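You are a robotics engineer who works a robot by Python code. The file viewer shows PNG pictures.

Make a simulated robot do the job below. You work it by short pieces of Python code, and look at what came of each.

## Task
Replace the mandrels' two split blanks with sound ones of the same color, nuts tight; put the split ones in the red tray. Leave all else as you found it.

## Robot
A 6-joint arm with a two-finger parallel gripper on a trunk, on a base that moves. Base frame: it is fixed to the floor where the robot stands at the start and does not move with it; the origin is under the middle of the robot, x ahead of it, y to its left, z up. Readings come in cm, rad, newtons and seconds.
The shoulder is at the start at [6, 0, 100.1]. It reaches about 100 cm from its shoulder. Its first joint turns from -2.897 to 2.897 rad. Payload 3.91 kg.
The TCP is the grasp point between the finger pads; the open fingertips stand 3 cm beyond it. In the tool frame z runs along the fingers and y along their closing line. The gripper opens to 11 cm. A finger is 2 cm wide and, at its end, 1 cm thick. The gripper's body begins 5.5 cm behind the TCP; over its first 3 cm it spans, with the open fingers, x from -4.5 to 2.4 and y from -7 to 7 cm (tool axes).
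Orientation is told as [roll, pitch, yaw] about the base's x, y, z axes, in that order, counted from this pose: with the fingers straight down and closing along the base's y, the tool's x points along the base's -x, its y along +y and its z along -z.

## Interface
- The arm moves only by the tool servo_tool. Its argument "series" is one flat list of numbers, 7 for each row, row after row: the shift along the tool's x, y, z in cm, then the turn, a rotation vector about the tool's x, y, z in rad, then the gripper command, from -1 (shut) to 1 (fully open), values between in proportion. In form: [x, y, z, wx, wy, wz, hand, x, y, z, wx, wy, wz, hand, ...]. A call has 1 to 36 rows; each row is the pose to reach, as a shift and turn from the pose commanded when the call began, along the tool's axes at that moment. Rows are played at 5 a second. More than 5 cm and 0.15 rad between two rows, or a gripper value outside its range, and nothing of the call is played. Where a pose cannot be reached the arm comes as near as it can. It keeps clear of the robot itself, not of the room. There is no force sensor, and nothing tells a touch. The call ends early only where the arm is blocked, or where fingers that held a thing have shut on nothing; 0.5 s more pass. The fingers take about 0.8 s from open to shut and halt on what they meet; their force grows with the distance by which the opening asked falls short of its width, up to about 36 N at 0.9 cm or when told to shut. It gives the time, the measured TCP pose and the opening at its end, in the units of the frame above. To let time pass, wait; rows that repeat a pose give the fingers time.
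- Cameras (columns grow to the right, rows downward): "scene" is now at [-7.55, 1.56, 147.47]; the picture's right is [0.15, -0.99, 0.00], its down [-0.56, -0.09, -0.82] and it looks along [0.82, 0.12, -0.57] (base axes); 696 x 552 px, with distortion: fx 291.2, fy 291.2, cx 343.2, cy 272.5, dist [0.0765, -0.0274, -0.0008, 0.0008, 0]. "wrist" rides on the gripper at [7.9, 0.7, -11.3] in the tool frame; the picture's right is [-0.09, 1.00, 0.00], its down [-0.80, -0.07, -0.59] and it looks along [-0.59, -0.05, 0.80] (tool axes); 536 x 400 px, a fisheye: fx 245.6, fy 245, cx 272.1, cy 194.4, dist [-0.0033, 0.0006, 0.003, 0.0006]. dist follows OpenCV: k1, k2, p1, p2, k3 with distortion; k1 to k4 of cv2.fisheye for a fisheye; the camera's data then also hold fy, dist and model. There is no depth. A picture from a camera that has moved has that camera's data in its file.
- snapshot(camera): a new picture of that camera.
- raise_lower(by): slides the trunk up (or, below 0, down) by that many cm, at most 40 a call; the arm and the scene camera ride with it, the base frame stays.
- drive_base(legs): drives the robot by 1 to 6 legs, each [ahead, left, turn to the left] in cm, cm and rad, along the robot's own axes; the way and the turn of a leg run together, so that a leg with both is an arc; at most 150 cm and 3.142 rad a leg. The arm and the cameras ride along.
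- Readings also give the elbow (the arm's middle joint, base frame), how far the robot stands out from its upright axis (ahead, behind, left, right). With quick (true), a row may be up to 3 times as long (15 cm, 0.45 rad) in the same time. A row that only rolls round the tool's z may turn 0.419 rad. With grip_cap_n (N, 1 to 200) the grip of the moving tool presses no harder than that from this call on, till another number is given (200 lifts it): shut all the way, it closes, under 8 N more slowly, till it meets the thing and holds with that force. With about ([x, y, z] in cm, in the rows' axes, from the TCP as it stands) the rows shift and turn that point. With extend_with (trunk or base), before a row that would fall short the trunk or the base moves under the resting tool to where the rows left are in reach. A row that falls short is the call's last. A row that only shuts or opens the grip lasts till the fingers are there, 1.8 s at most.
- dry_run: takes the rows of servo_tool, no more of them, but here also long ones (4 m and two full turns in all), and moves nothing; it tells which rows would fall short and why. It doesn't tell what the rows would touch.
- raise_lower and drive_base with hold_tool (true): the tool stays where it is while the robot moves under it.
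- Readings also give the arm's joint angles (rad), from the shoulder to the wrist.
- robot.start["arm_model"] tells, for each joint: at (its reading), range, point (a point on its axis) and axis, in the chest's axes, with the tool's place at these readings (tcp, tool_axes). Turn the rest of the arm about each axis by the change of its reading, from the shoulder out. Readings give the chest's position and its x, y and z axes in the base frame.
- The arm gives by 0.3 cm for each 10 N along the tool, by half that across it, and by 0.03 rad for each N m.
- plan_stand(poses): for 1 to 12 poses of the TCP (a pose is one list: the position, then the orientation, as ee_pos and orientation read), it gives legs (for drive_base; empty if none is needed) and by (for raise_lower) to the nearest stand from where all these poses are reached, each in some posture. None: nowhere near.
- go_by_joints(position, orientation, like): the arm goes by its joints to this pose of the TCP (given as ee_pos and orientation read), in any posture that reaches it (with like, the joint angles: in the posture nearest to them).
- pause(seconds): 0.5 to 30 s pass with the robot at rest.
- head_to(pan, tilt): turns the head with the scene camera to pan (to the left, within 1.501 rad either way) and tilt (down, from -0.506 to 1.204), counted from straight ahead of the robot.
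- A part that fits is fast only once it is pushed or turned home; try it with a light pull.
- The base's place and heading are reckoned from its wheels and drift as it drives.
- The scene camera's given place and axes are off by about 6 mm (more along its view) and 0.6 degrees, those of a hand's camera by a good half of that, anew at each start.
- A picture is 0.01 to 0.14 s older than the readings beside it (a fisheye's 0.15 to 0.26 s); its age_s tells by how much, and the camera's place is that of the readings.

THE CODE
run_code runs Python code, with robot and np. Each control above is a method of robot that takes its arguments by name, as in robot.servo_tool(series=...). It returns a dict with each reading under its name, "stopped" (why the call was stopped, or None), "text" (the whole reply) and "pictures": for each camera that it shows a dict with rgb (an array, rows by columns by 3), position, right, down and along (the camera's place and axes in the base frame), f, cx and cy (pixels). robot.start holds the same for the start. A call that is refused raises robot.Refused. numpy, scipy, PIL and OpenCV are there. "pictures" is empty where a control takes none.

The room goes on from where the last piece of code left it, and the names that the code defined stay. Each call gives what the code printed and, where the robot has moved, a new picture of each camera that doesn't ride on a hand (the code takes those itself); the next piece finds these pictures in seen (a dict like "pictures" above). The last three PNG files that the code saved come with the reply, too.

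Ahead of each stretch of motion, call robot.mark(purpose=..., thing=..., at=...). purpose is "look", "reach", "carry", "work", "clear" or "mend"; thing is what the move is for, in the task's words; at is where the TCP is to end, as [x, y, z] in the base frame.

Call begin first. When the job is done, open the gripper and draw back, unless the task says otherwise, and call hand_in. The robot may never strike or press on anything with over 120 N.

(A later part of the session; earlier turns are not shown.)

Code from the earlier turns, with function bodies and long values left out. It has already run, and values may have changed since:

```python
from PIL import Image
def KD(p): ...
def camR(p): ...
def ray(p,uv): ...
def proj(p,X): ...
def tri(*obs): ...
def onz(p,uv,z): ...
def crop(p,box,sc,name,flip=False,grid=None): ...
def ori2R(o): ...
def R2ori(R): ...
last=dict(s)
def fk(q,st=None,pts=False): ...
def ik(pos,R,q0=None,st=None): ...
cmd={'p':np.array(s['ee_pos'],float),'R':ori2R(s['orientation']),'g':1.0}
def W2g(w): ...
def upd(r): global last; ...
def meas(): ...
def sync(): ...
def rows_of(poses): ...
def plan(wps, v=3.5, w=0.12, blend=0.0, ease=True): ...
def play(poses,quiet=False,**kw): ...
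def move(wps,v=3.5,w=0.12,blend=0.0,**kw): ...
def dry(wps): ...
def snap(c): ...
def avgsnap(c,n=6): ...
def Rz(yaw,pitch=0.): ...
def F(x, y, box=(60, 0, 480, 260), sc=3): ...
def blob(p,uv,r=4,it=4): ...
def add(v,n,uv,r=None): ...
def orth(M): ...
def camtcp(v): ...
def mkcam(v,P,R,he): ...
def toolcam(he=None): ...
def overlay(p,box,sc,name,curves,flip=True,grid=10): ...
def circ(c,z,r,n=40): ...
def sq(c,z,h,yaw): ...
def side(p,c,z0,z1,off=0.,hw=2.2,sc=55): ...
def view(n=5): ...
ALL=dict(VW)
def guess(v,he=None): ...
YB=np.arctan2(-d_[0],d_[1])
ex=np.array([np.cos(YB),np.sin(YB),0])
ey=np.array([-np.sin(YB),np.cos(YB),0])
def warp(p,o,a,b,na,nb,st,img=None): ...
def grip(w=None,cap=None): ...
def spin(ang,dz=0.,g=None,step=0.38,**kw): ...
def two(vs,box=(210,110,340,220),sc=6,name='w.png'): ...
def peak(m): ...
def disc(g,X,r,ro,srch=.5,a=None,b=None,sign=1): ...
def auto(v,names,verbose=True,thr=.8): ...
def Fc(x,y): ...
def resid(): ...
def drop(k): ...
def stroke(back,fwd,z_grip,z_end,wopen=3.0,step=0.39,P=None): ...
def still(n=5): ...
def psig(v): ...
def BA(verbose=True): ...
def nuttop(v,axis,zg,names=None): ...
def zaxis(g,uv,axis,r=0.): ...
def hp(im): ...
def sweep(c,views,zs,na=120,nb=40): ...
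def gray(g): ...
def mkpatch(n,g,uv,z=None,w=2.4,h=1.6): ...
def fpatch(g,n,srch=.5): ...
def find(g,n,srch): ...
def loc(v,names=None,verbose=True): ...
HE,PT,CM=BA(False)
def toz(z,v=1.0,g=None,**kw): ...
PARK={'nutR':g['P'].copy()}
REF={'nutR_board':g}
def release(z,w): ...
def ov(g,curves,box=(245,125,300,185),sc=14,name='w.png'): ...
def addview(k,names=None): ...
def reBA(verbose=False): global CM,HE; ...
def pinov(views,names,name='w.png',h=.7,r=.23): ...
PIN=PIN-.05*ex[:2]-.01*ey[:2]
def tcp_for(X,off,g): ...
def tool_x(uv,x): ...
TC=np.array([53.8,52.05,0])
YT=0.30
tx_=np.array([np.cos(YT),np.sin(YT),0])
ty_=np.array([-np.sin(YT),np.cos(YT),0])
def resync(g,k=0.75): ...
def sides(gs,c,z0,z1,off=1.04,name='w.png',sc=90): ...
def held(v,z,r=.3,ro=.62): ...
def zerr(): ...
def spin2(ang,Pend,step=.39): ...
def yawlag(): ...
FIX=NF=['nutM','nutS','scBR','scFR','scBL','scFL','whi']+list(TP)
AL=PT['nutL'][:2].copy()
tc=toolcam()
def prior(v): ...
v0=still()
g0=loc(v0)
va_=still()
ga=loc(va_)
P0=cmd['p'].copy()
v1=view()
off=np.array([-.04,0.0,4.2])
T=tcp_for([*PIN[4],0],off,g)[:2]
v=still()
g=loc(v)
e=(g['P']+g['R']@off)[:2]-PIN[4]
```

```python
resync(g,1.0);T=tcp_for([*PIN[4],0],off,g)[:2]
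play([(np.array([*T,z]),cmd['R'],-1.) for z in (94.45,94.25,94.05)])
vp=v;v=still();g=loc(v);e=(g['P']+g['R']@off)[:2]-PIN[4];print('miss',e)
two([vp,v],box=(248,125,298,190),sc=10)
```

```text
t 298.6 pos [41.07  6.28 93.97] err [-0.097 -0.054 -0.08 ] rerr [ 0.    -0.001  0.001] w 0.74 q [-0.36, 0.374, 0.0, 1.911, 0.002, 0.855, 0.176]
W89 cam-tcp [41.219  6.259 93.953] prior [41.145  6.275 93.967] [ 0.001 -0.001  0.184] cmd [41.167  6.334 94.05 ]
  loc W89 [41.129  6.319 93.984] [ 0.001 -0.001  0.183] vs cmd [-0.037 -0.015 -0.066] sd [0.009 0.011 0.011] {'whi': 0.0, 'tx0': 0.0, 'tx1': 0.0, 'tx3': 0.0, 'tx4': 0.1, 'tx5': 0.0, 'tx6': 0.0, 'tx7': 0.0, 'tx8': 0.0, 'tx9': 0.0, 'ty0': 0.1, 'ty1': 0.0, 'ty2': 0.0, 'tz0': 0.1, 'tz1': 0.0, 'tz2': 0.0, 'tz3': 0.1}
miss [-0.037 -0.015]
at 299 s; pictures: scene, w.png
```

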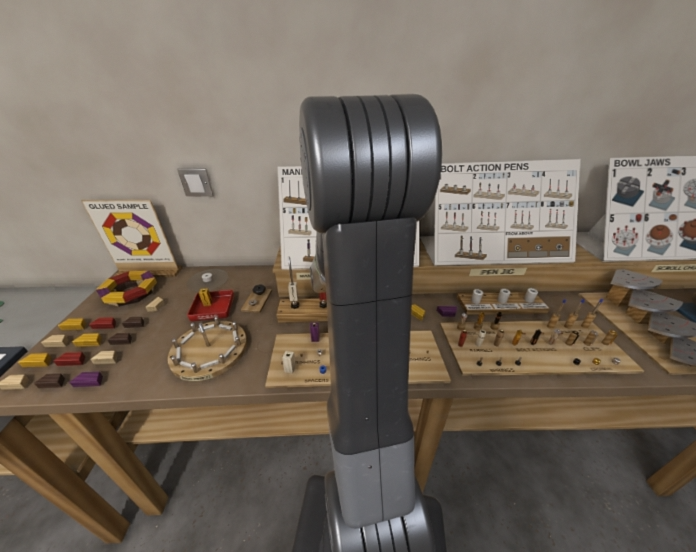

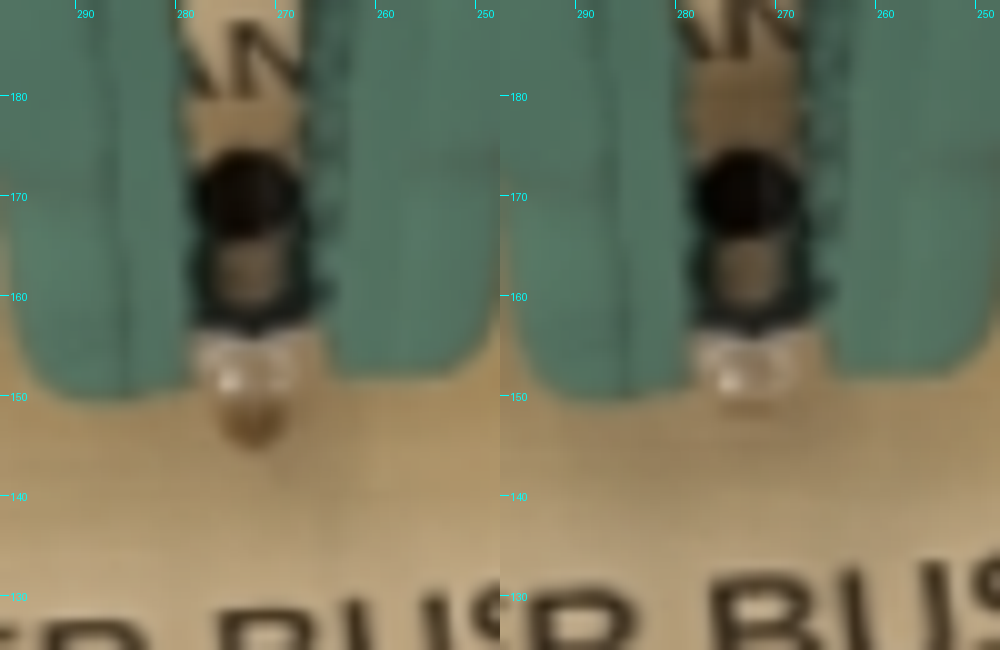

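```python
move([(cmd['p']+[.03,.015,-.55],None,None)],v=.4)
vp=v;v=still();g=loc(v);e=(g['P']+g['R']@off)[:2]-PIN[4];print('miss',e)
two([vp,v],box=(248,125,298,190),sc=10)
TH=0.70;RT=Rz(YB,-TH)
def tcp_at(X,R,zt=1.6): return np.array(X,float)-R[:,2]*zt
GW=np.array([*AL,98.2])
WS=PT['whi'][:2].copy()
T2=TC-1.3*tx_-2.2*ty_
for dz in (0,-8,-12):
    st=dict(last);st['chest position']=list(np.array(last['chest position'])+[0,0,dz])
    for X,R in [(GW,RT),(GW+[0,0,16],RT),([*T2[:2],92.4],Rz(YT,-TH)),([*T2[:2],92.4],Rz(YT+.6,-TH)),([*WS,93.1],Rz(YB,-TH)),([*WS,93.1],Rz(YB+.3,-TH)),([*WS,103],RT)]:
        print(dz,np.round(X,1),ik(tcp_at(X,R),R,q0=[-.5,.3,0,1.5,0,1,0],st=st))
g72=loc(ALL['W72'],verbose=False);g76=loc(ALL['W76'],verbose=False)
Image.fromarray(np.hstack([warp(x,(*WS,94.55),-ey,-ex,300,300,.015) for x in (g72,g76,CM['W2'],CM['W3'])])).save('w2.png')
```

```text
t 299.8 pos [41.14  6.27 93.55] err [-0.057 -0.079  0.05 ] rerr [ 0.002 -0.002  0.001] w 0.74 q [-0.36, 0.382, 0.0, 1.915, 0.0, 0.841, 0.176]
W90 cam-tcp [41.327  6.237 93.554] prior [41.234  6.259 93.552] [ 0.    -0.003  0.183] cmd [41.197  6.349 93.5  ]
  loc W90 [41.193  6.306 93.601] [-0.    -0.003  0.183] vs cmd [-0.004 -0.042  0.101] sd [0.009 0.01  0.011] {'whi': 0.0, 'tx0': 0.0, 'tx1': 0.0, 'tx3': 0.0, 'tx4': 0.1, 'tx5': 0.0, 'tx6': 0.0, 'tx7': 0.0, 'tx9': 0.1, 'ty0': 0.1, 'ty1': 0.0, 'ty2': 0.0, 'tz0': 0.1, 'tz1': 0.0, 'tz2': 0.0, 'tz3': 0.1}
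miss [ 0.035 -0.03 ]
0 [54.6 26.1 98.2] (array([-0.656,  0.491,  0.   ,  1.883, -1.188,  0.323,  1.543]), np.float64(4.991682368153584e-14))
0 [ 54.6  26.1 114.2] (array([-0.734,  0.282,  0.   ,  1.568, -0.525,  0.74 ,  0.843]), np.float64(1.3155051848602884e-10))
0 [53.2 49.6 92.4] (array([-0.995,  0.839,  0.   ,  1.446, -1.02 ,  0.506,  1.525]), np.float64(1.4714357649931917e-13))
0 [53.2 49.6 92.4] (array([-0.908,  0.789,  0.   ,  1.39 , -0.022,  0.263,  0.026]), np.float64(5.000411266771548e-16))
0 [34.3 21.5 93.1] (array([-0.817,  0.303,  0.   ,  2.422, -1.98 ,  0.43 ,  2.528]), np.float64(8.066365749626596e-16))
0 [34.3 21.5 93.1] (array([-0.513,  0.244,  0.   ,  2.365, -2.862,  0.167,  2.889]), np.float64(0.03079024226440224))
0 [ 34.3  21.5 103. ] (array([-1.073,  0.02 ,  0.   ,  2.266, -1.015,  0.631,  1.671]), np.float64(5.988880701775047e-09))
-8 [54.6 26.1 98.2] (array([-0.716,  0.366,  0.   ,  1.735, -0.714,  0.525,  1.067]), np.float64(2.220208648833055e-13))
-8 [ 54.6  26.1 114.2] (array([-0.741,  0.241,  0.   ,  1.374, -0.433,  0.952,  0.707]), np.float64(1.4096989777805092e-11))
-8 [53.2 49.6 92.4] (array([-1.017,  0.731,  0.   ,  1.354, -0.782,  0.646,  1.258]), np.float64(2.55862405466556e-09))
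-8 [53.2 49.6 92.4] (array([-0.908,  0.676,  0.   ,  1.321, -0.013,  0.444,  0.017]), np.float64(1.5125133955697356e-10))
-8 [34.3 21.5 93.1] (array([-1.045,  0.065,  0.   ,  2.307, -1.131,  0.572,  1.788]), np.float64(2.077606062843918e-12))
-8 [34.3 21.5 93.1] (array([-0.884,  0.012,  0.   ,  2.355, -1.158,  0.279,  1.457]), np.float64(2.514235861962744e-13))
-8 [ 34.3  21.5 103. ] (array([-1.13 , -0.115,  0.   ,  2.077, -0.749,  0.878,  1.352]), np.float64(3.807940857542853e-11))
-12 [54.6 26.1 98.2] (array([-0.727,  0.319,  0.   ,  1.654, -0.601,  0.633,  0.938]), np.float64(4.748261757715692e-09))
-12 [ 54.6  26.1 114.2] (array([-0.743,  0.235,  0.   ,  1.264, -0.404,  1.058,  0.653]), np.float64(1.4749141091293804e-11))
-12 [53.2 49.6 92.4] (array([-1.023,  0.687,  0.   ,  1.294, -0.699,  0.726,  1.154]), np.float64(2.772803514104017e-10))
-12 [53.2 49.6 92.4] (array([-0.908,  0.631,  0.   ,  1.272, -0.011,  0.539,  0.015]), np.float64(1.937135967440588e-11))
-12 [34.3 21.5 93.1] (array([-1.095, -0.024,  0.   ,  2.218, -0.917,  0.698,  1.565]), np.float64(6.859402331481819e-16))
-12 [34.3 21.5 93.1] (array([-0.982, -0.084,  0.   ,  2.245, -0.767,  0.462,  1.107]), np.float64(1.4522597604414767e-09))
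-12 [ 34.3  21.5 103. ] (array([-1.143, -0.154,  0.   ,  1.977, -0.684,  0.991,  1.249]), np.float64(4.393375725269413e-12))
at 300 s; pictures: scene, w.png, w2.png
```

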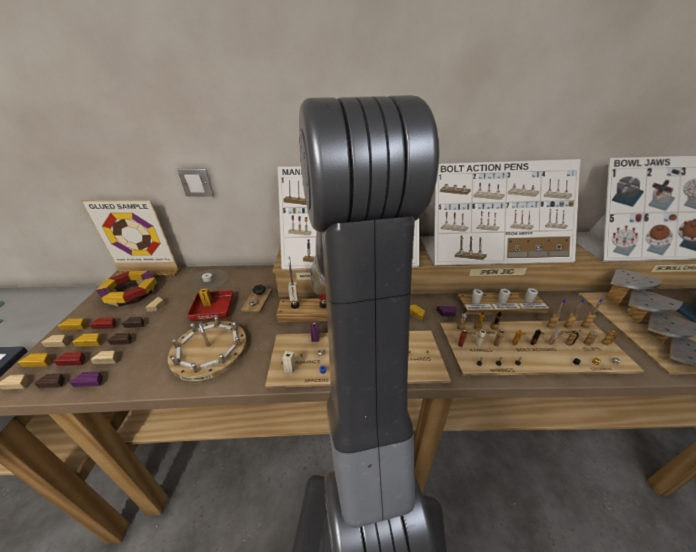

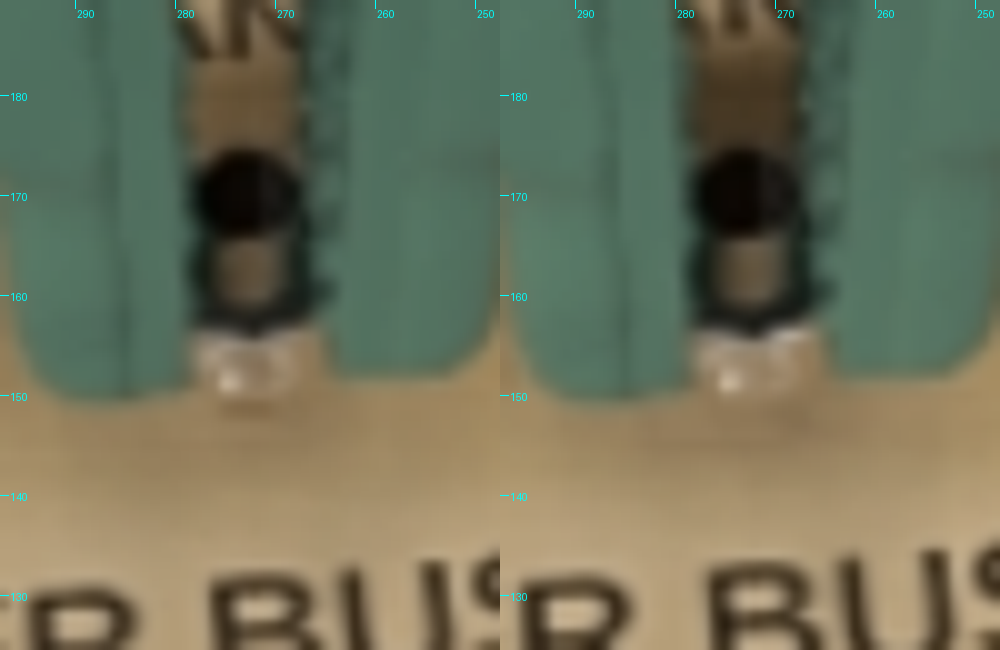

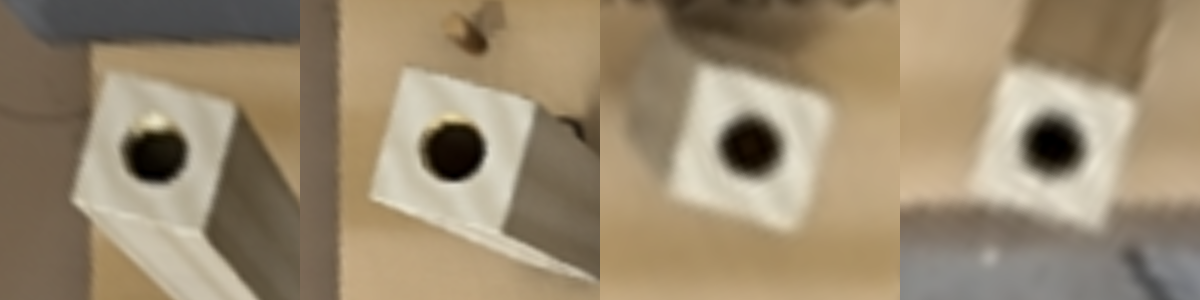

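```python
PARK['cb']=g['P'].copy();REF['cb_board']=g
robot.mark(purpose='clear',thing='center bushing of the left mandrel',at=list(g['P']))
grip(2.4)
v1=view(3)
pre=tcp_at(GW,RT,1.6+3.5)
wp=[((*cmd['p'][:2],98),None,None,2.2),((*cmd['p'][:2],102),Rz(YB,-.1),W2g(3)),((46.5,23.5,107),Rz(YB,-.62),W2g(3.8)),(tcp_at(GW,RT,1.6+7),RT,None),(pre,None,None,2)]
dry(wp+[(tcp_at(GW,RT),RT,None),(tcp_at(GW+[0,0,16],RT),RT,None),(tcp_at([*T2[:2],92.4],Rz(YT,-TH)),Rz(YT,-TH),None),(tcp_at([*WS,103],Rz(YB-.24,-TH)),Rz(YB-.24,-TH),None),(tcp_at([*WS,93.1],Rz(YB-.24,-TH)),None,None)])
robot.mark(purpose='reach',thing='split white blank',at=list(tcp_at(GW,RT)))
move(wp,v=4,w=.13,blend=1.4)
_ps=psig
def psig(v):
    a=_ps(v).copy()
    if v['Rt'][2,2]>-.9: a[:3]=np.maximum(a[:3],.12);a[3:]=np.maximum(a[3:],.0025)
    return a
v=still();g=loc(v)
two([v1],name='w3.png')
overlay(g,(60,20,480,260),3,'w2.png',[(proj(g,sq(AL,99.65,1.04,YB)),'cyan'),(proj(g,sq(AL,94.4,1.04,YB)),'red')]+[(proj(g,PT[n]),'red') for n in('scFL','scBL','scFR','scBR')],grid=20)
```

```text
t 301.1 pos [41.11  6.22 93.48] err [-0.087 -0.129 -0.02 ] rerr [ 0.    -0.002  0.001] w 2.46 q [-0.361, 0.384, 0.0, 1.918, -0.002, 0.836, 0.178]
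W91 cam-tcp [41.352  6.181 93.445] prior [41.231  6.2   93.462] [-0.    -0.001  0.184] cmd [41.197  6.349 93.5  ]
every row is in reach
t 304.1 pos [ 51.22  25.47 102.06] err [-0.151 -0.027 -0.041] rerr [-0.001 -0.002  0.   ] w 3.85 q [-0.703, 0.407, 0.0, 1.906, -1.045, 0.379, 1.424]
W92 cam-tcp [ 51.361  25.491 102.134] prior [ 51.454  25.5   102.161] [-0.002 -0.702  0.185] cmd [ 51.371  25.497 102.101]
  loc W92 [ 51.429  25.464 102.04 ] [-0.003 -0.701  0.187] vs cmd [ 0.057 -0.033 -0.06 ] sd [0.038 0.035 0.033] {'scFR': 0.0, 'scBL': 0.2, 'scFL': 0.1}
at 305 s; pictures: scene, w3.png, w2.png
```

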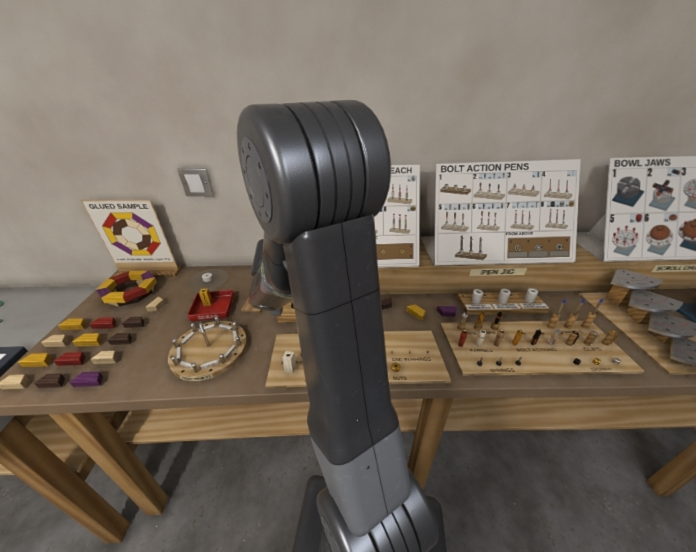

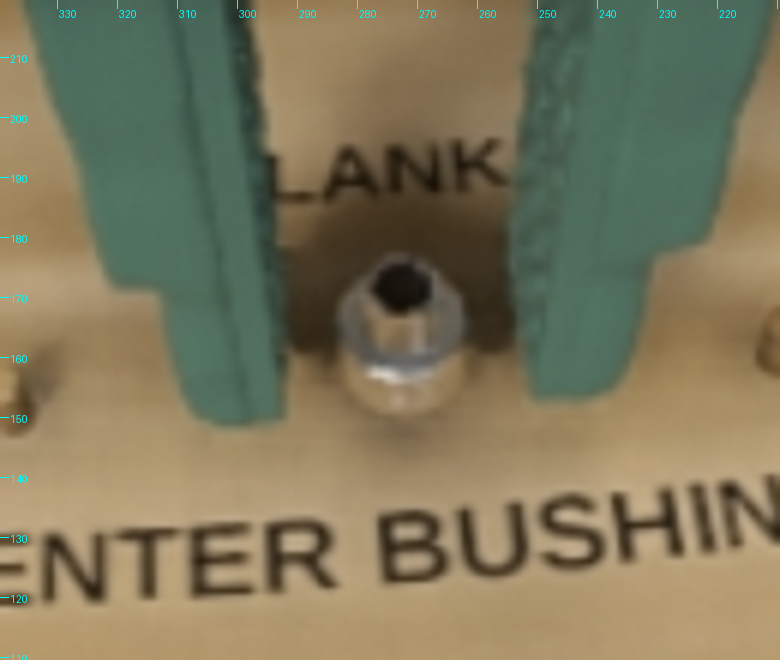

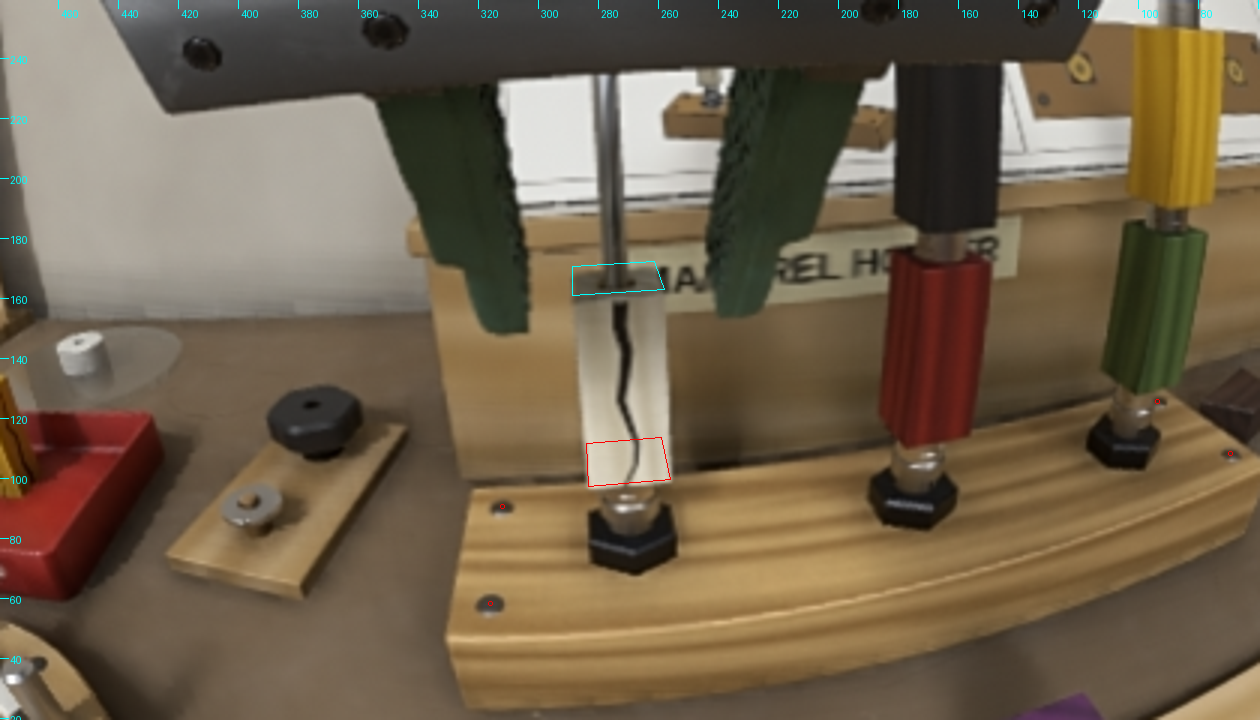

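```python
REF['whi_side']=g
g67=loc(ALL['W67'],verbose=False)
print('post top',tri((CM['W61'],Fc(1352,443)),(CM['W66'],Fc(1186,141)),(g67,Fc(279,288))),'base',tri((CM['W61'],Fc(1266,493)),(CM['W66'],Fc(1138,225)),(g67,Fc(351,352))))
print('rim pin',tri((CM['W61'],Fc(1174,407)),(CM['W66'],Fc(1027,205))),tri((CM['W61'],Fc(1169,523)),(CM['W66'],Fc(1094,295))))
resync(g)
GW=np.array([*AL,98.4]);ZT=1.7
move([(tcp_at(GW,RT,ZT),None,W2g(3.3))],v=1.4)
grip(cap=25)
va_=still();ga=loc(va_);REF['whi_rod']=ga
print('axis pt',ga['P']+ga['R'][:,2]*ZT,GW)
assert 1.95<last['width']<2.2
two([va_],box=(200,70,350,240),sc=5)
```

```text
post top (array([37.926, 44.263, 97.605]), [0.1, 0.06, 0.04]) base (array([38.204, 44.204, 90.509]), [0.12, 0.08, 0.06])
rim pin (array([39.849, 36.591, 93.369]), [0.1, 0.1]) (array([44.691, 39.738, 93.277]), [0.03, 0.03])
t 306.1 pos [53.28 25.85 99.66] err [-0.245 -0.044 -0.04 ] rerr [-0.005  0.    -0.   ] w 3.25 q [-0.66, 0.482, 0.0, 1.883, -1.166, 0.33, 1.518]
t 307.4 pos [53.29 25.8  99.65] err [-0.235 -0.094 -0.05 ] rerr [ 0.     0.004 -0.001] w 2.09 q [-0.658, 0.482, 0.0, 1.883, -1.152, 0.326, 1.508]
W93 cam-tcp [53.602 25.827 99.701] prior [53.604 25.843 99.734] [ 0.002 -0.697  0.182] cmd [53.525 25.894 99.7  ]
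  loc W93 [53.577 25.777 99.755] [ 0.002 -0.697  0.183] vs cmd [ 0.051 -0.117  0.055] sd [0.033 0.028 0.028] {'scFR': 0.0, 'scBL': 0.1, 'scFL': 0.1}
axis pt [54.649 25.978 98.451] [54.602 26.093 98.4  ]
at 308 s; pictures: scene, w.png
```

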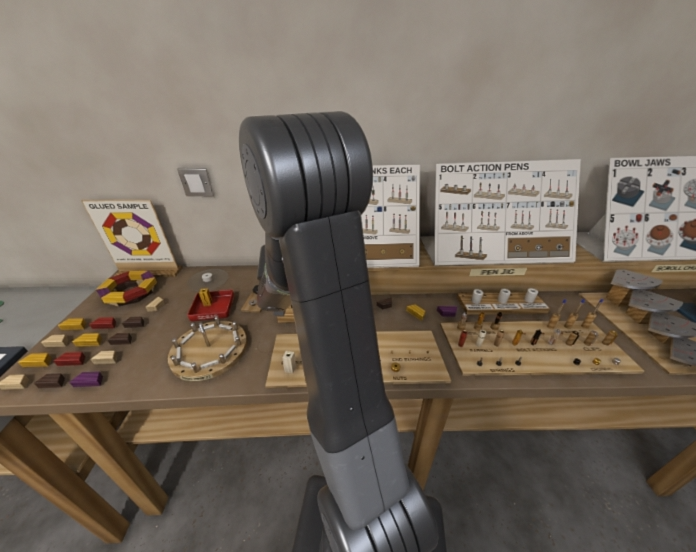

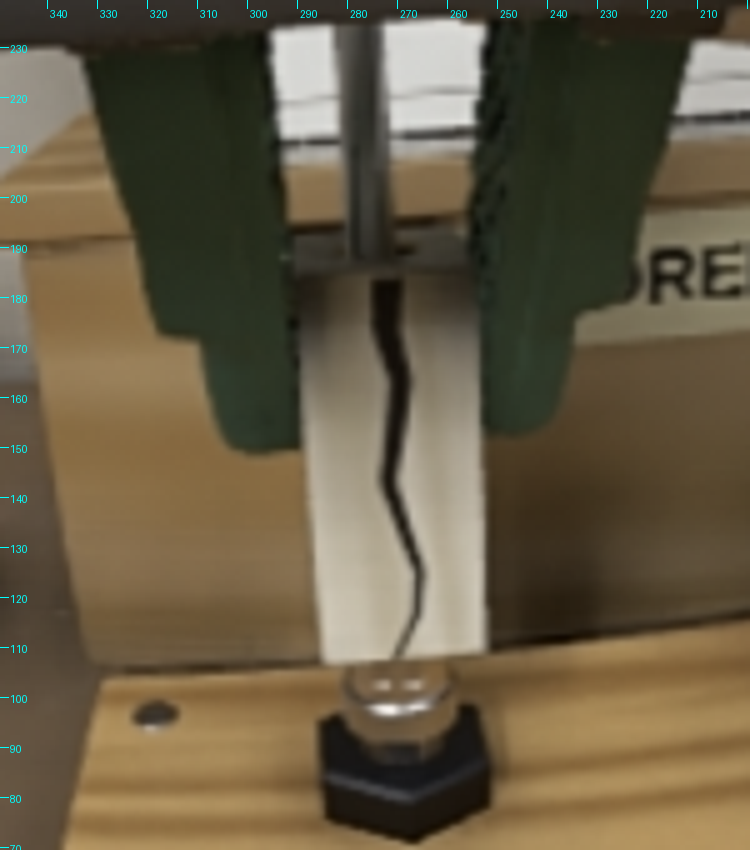

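```python
offW=ga['R'].T@(np.array([*AL,94.4])-ga['P']);print(offW)
T2=(TC-1.5*tx_-2.7*ty_);R2=Rz(-.2,-TH)
def tcp_off(X,R,off): return np.array(X,float)-R@off
Pt=tcp_off([T2[0],T2[1],88.55],R2,offW)
robot.mark(purpose='carry',thing='split white blank',at=list(Pt))
P0=cmd['p']+[-.03,.07,0]
wp2=[(P0+[-2,9,16.2],Rz(0.05,-TH),None),(Pt+[0,0,13],R2,None),(Pt+[0,0,3],None,None,2.5)]
dry([(P0+[0,0,16],None,None)]+wp2+[(Pt,None,None)])
move([(P0+[0,0,1.5],None,None,.8),(P0+[0,0,16],None,None,1.6)],blend=1.2)
v1=view();g1=loc(v1);REF['whi_lift']=g1
assert last['width']>1.9 and not last['stopped']
move(wp2,v=4,blend=1.6)
v=still();g=guess(v)
two([v1],box=(200,0,350,240),sc=4)
overlay(g,(0,0,536,260),3,'w2.png',[(proj(g,sq(T2,88.55,1.04,-.2)),'cyan')],grid=20);print(g['P']+g['R']@offW,T2)
```

```text
[2.618 0.116 4.792]
every row is in reach
t 311.1 pos [ 53.44  26.03 115.78] err [-0.055  0.066  0.08 ] rerr [ 0.     0.004 -0.001] w 2.09 q [-0.737, 0.276, 0.0, 1.562, -0.513, 0.75, 0.834]
W94 cam-tcp [ 53.351  26.001 115.878] prior [ 53.553  26.045 115.887] [ 0.002 -0.697  0.182] cmd [ 53.495  25.964 115.7  ]
  loc W94 [ 53.52   26.043 115.9  ] [ 0.002 -0.696  0.183] vs cmd [0.024 0.078 0.2  ] sd [0.104 0.033 0.047] {'nutM': 0.0, 'nutS': 0.0, 'scFR': 0.0}
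t 314.8 pos [51.95 49.01 97.18] err [-0.129 -0.119  0.278] rerr [-0.     0.002  0.004] w 2.09 q [-1.073, 0.88, 0.0, 1.223, -0.833, 0.983, 1.731]
W95 cam-tcp [52.016 49.075 97.054] prior [52.141 49.011 97.171] [-0.001 -0.699 -0.194] cmd [52.079 49.129 96.902]
[53.222 48.911 91.818] [53.165 49.027  0.   ]
at 315 s; pictures: scene, w.png, w2.png
```

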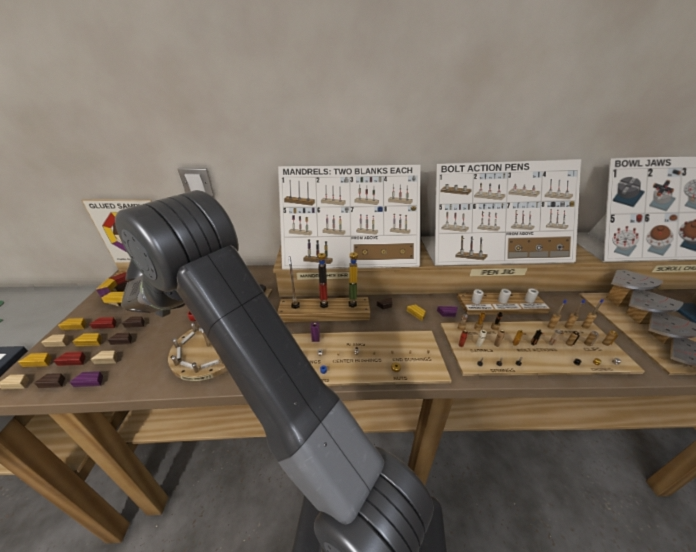

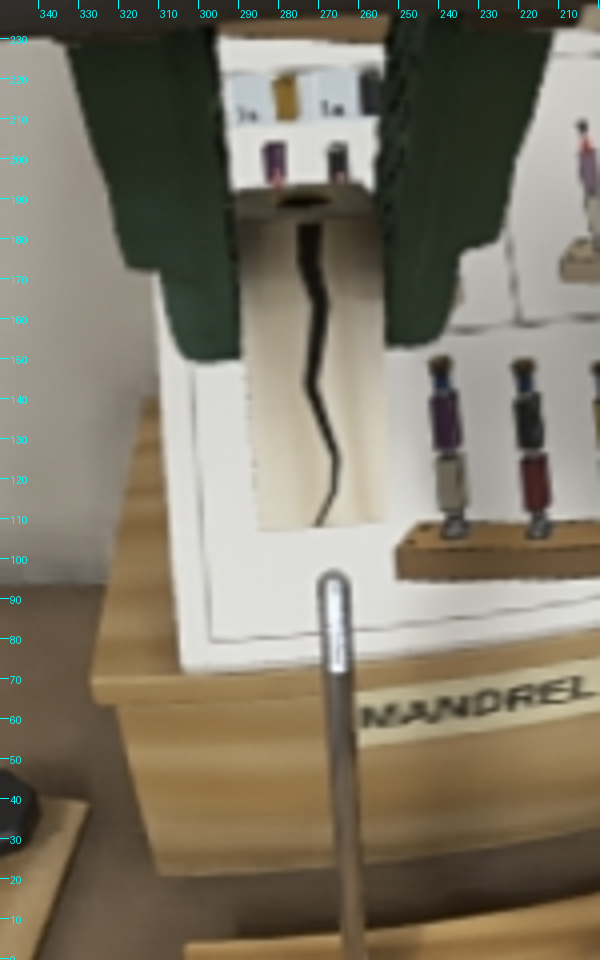

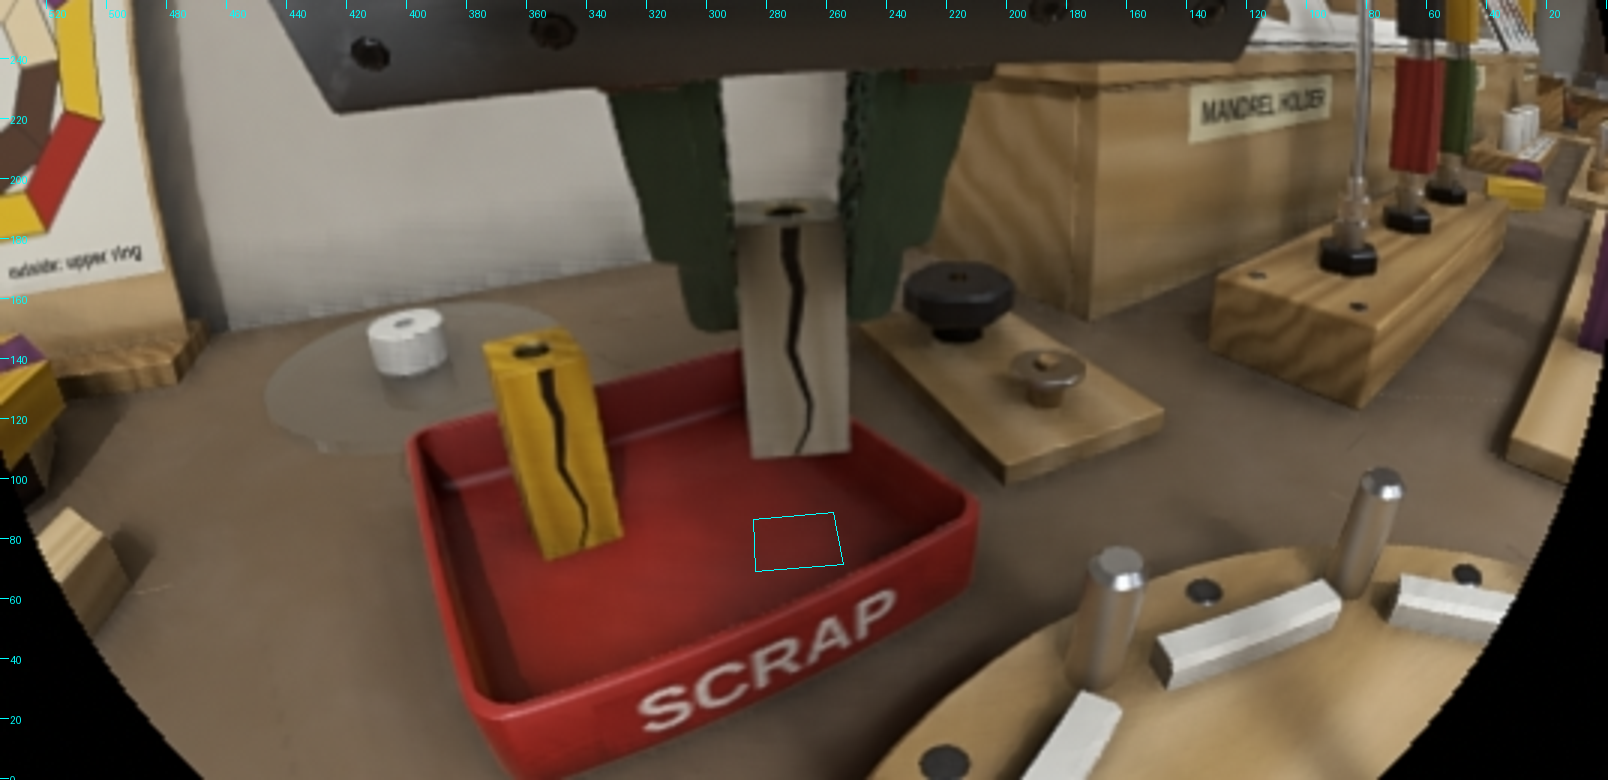

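```python
yc=np.array([55.05,54.48,0])
print(zaxis(g,Fc(548,560),yc-1.04*tx_+1.04*ty_),zaxis(g,Fc(622,536),yc-1.04*tx_-1.04*ty_),zaxis(g,Fc(533,349),yc))
crop(snap('scene'),(100,250,260,390),7,'s.png')
resync(g,1.)
move([(cmd['p']+[0,.2,-2.5],None,None,1.0),(cmd['p']+[0,.2,-3.33],None,None,.5)],blend=1)
vp=v;v=still();g=guess(v);print(g['P']+g['R']@offW)
print(zaxis(g,Fc(548,560),yc))
crop(v,(0,0,536,260),3,'w2.png',flip=True,grid=20)
```

```text
[53.751 55.154 88.717] [54.36  53.243 88.719] [55.045 54.513 93.906]
t 316.8 pos [51.87 49.32 93.99] err [-0.271  0.109  0.149] rerr [ 0.    -0.006  0.003] w 2.09 q [-1.073, 0.925, 0.0, 1.244, -0.871, 0.941, 1.794]
W96 cam-tcp [51.872 49.347 93.9  ] prior [52.025 49.308 94.005] [ 0.002 -0.705 -0.195] cmd [52.141 49.211 93.841]
[53.139 49.217 88.658]
[54.811 55.688 84.656]
at 317 s; pictures: scene, s.png, w2.png
```

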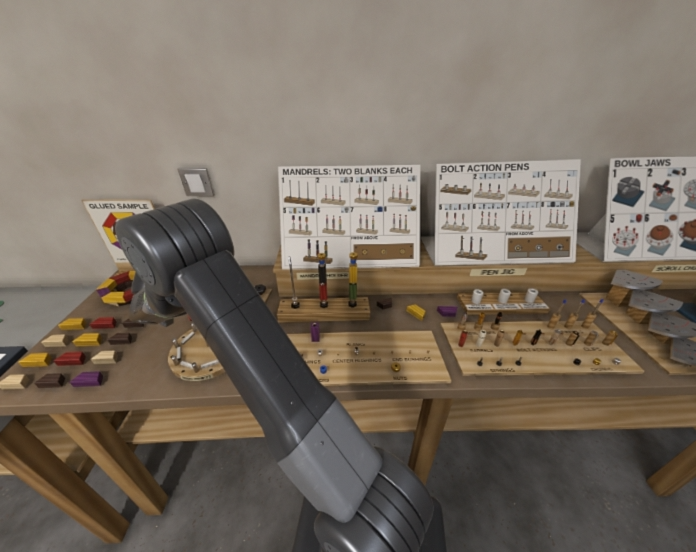

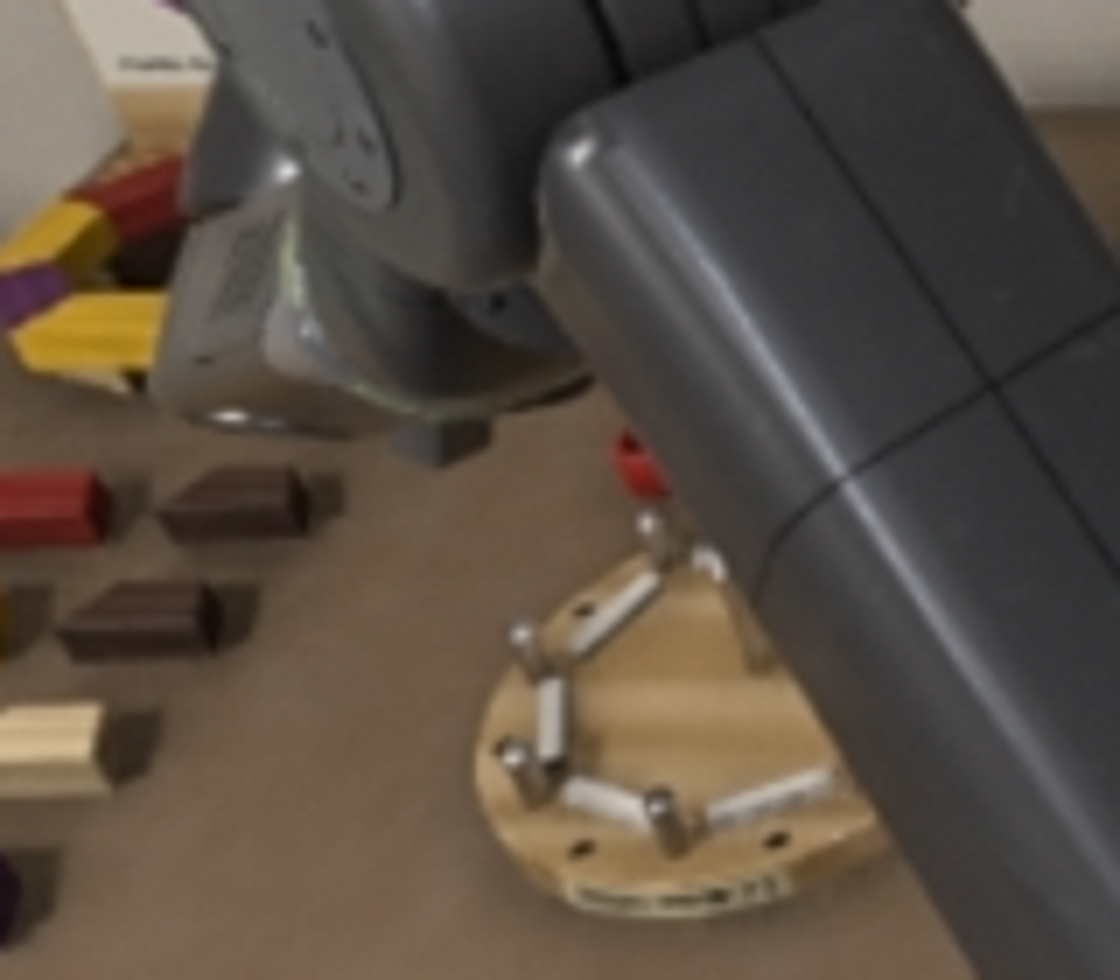

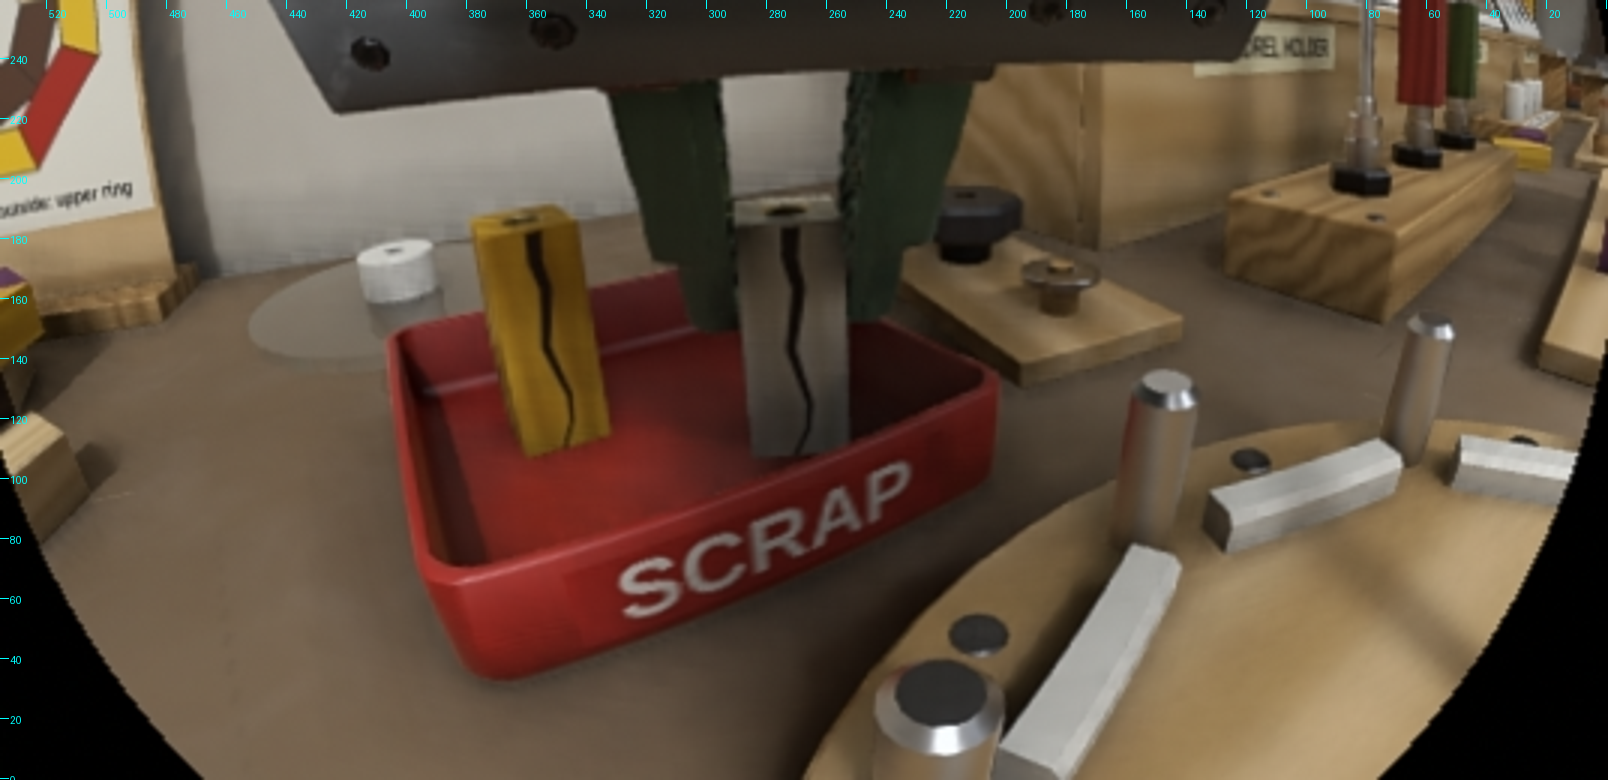

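```python
robot.mark(purpose='clear',thing='split white blank',at=list(cmd['p']))
release(cmd['p'][2]+.1,3.1)
WS=PT['whi'][:2]-.04*ey[:2];R3=Rz(YB-.24,-TH)
G3=np.array([*WS,93.32]);P3=tcp_at(G3,R3,ZT)
wp=[(cmd['p']+[0,0,11],None,None,2.5),((38,29,106),R3,W2g(3.8)),(P3+[0,0,8],None,None),(P3+[0,0,3.3],None,None,2)]
dry(wp+[(P3,None,None)])
robot.mark(purpose='reach',thing='sound white blank',at=list(P3))
move(wp,v=3.6,blend=1.6)
v=still();g=loc(v)
overlay(g,(0,0,536,260),3,'w2.png',[(proj(g,sq(WS,94.55,1.04,YB-.24)),'cyan'),(proj(g,sq(WS,89.32,1.04,YB-.24)),'red')],grid=20)
crop(snap('scene'),(170,270,270,340),8,'s.png')
```

```text
t 318.2 pos [51.98 49.31 93.68] err [-0.161  0.099 -0.261] rerr [-0.004 -0.005 -0.008] w 3.05 q [-1.073, 0.93, 0.0, 1.239, -0.869, 0.948, 1.799]
every row is in reach
t 322.8 pos [33.07 21.54 97.84] err [-0.188 -0.025 -0.08 ] rerr [ 0.004 -0.003 -0.   ] w 3.79 q [-1.087, 0.244, 0.0, 2.323, -1.26, 0.665, 2.217]
W97 cam-tcp [33.279 21.598 97.779] prior [33.336 21.56  97.874] [ 0.004 -0.703 -0.06 ] cmd [33.258 21.565 97.92 ]
  loc W97 [33.363 21.583 97.844] [ 0.002 -0.703 -0.06 ] vs cmd [ 0.105  0.018 -0.076] sd [0.039 0.013 0.024] {'whi': 0.0, 'tx0': 0.2, 'tx4': 0.1, 'tx6': 0.1, 'tx7': 0.1, 'tx8': 0.1, 'tx9': 0.1, 'ty2': 0.4, 'tz1': 0.0, 'tz2': 0.1, 'tz3': 0.1}
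at 323 s; pictures: scene, w2.png, s.png
```

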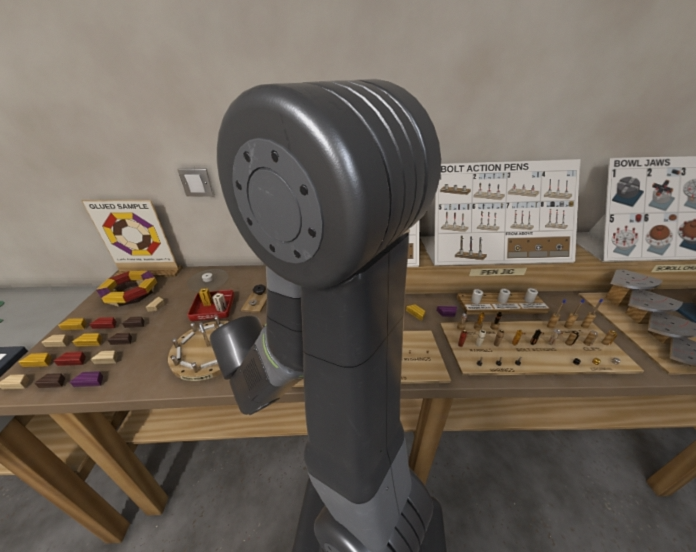

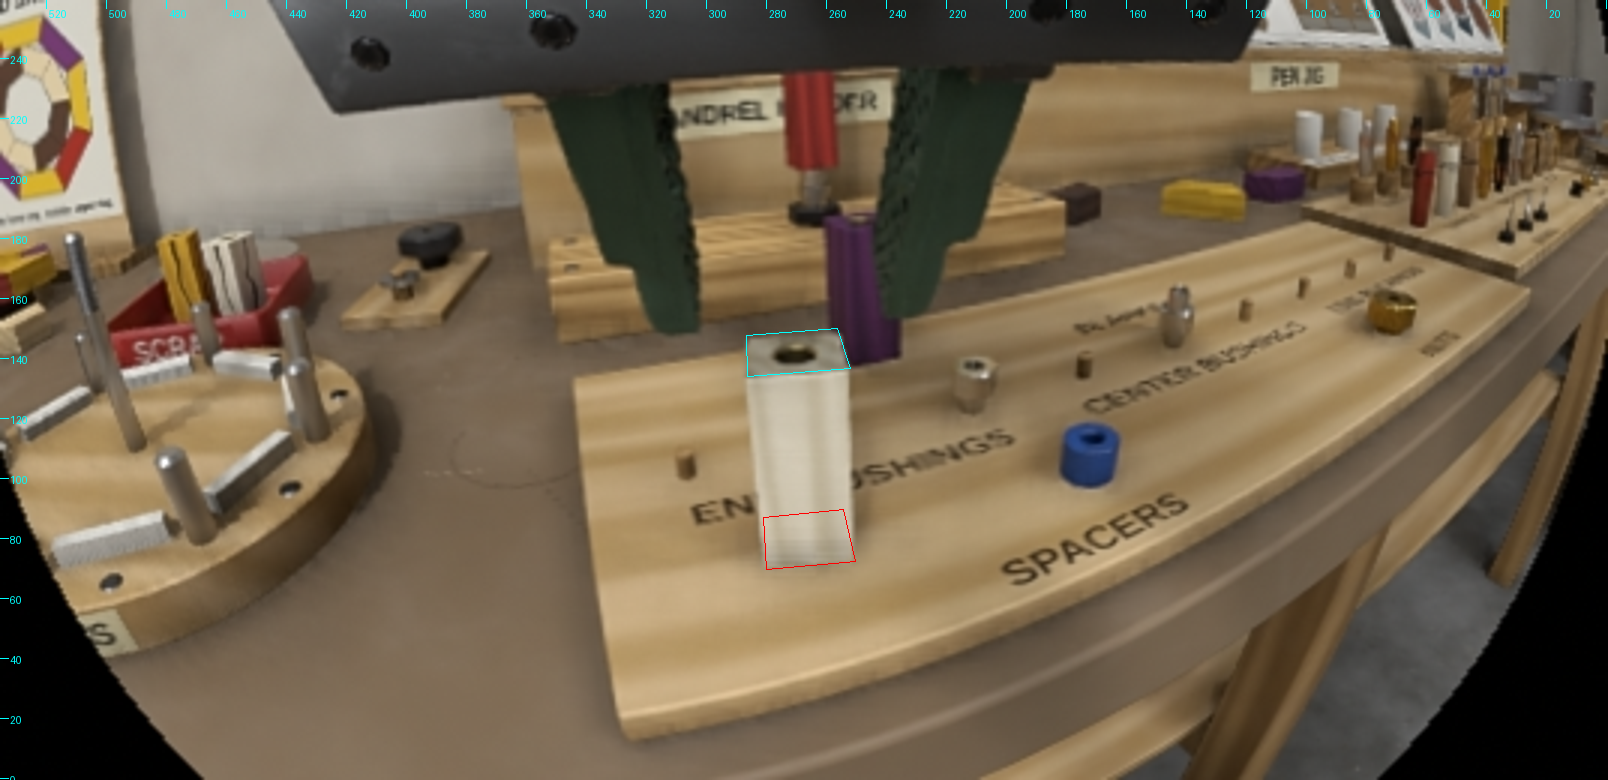

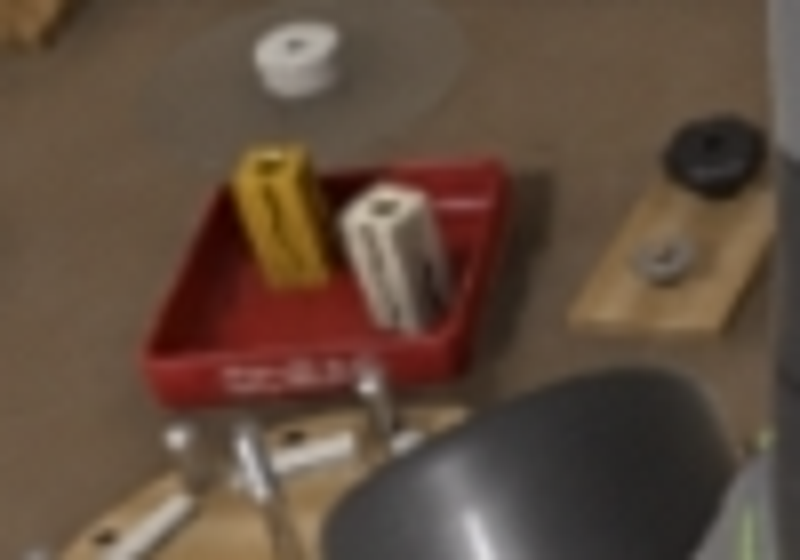

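```python
resync(g,.9)
move([(P3,None,W2g(3.2))],v=1.3)
grip()
FIX.remove('whi')
va_=still();ga=loc(va_)
assert 1.95<last['width']<2.2
off=ga['R'].T@(np.array([*WS,89.32])-ga['P']);print(off,offW)
Ph=tcp_off([*AL,110.2],RT,off)
robot.mark(purpose='carry',thing='sound white blank',at=list(tcp_off([*AL,94.4],RT,off)))
move([(cmd['p']+[0,0,6],None,None,2.2),((42,23.5,114),Rz(YB-.05,-TH),None),(Ph+[-4,-.7,1],RT,None),(Ph,None,None,2)],v=3.8,blend=1.5)
v=still();g=loc(v);print(g['P']+g['R']@off,AL)
two([REF['whi_lift'],va_,v],box=(235,60,305,205),sc=7)
```

```text
t 324.6 pos [33.11 21.57 94.48] err [-0.148  0.005 -0.14 ] rerr [ 0.    -0.005 -0.002] w 3.16 q [-1.037, 0.346, 0.0, 2.367, -1.491, 0.616, 2.449]
t 325.9 pos [33.17 21.58 94.53] err [-0.088  0.015 -0.09 ] rerr [-0.001 -0.006  0.001] w 2.07 q [-1.037, 0.344, 0.0, 2.367, -1.487, 0.616, 2.445]
W98 cam-tcp [33.203 21.541 94.431] prior [33.348 21.546 94.54 ] [-0.002 -0.705 -0.056] cmd [33.258 21.565 94.62 ]
  loc W98 [33.293 21.585 94.582] [-0.002 -0.705 -0.058] vs cmd [ 0.036  0.02  -0.039] sd [0.052 0.03  0.038] {'tx0': 0.2, 'tx7': 0.1, 'tx8': 0.1, 'tx9': 0.1, 'tz2': 0.1, 'tz3': 0.1}
[ 2.603 -0.014  4.694] [2.618 0.116 4.792]
t 330.0 pos [ 53.38  25.99 115.3 ] err [-0.204  0.071 -0.167] rerr [-0.    -0.002  0.002] w 2.07 q [-0.735, 0.281, 0.0, 1.573, -0.531, 0.735, 0.85]
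W99 cam-tcp [ 53.573  26.019 115.474] prior [ 53.635  26.029 115.446] [-0.001 -0.702  0.185] cmd [ 53.584  25.919 115.467]
  loc W99 [ 53.589  26.043 115.495] [-0.002 -0.702  0.184] vs cmd [0.004 0.124 0.028] sd [0.063 0.029 0.033] {'nutM': 0.0, 'nutS': 0.0, 'scFR': 0.0}
[ 54.618  26.213 110.23 ] [54.602 26.093]
at 330 s; pictures: scene, w.png
```

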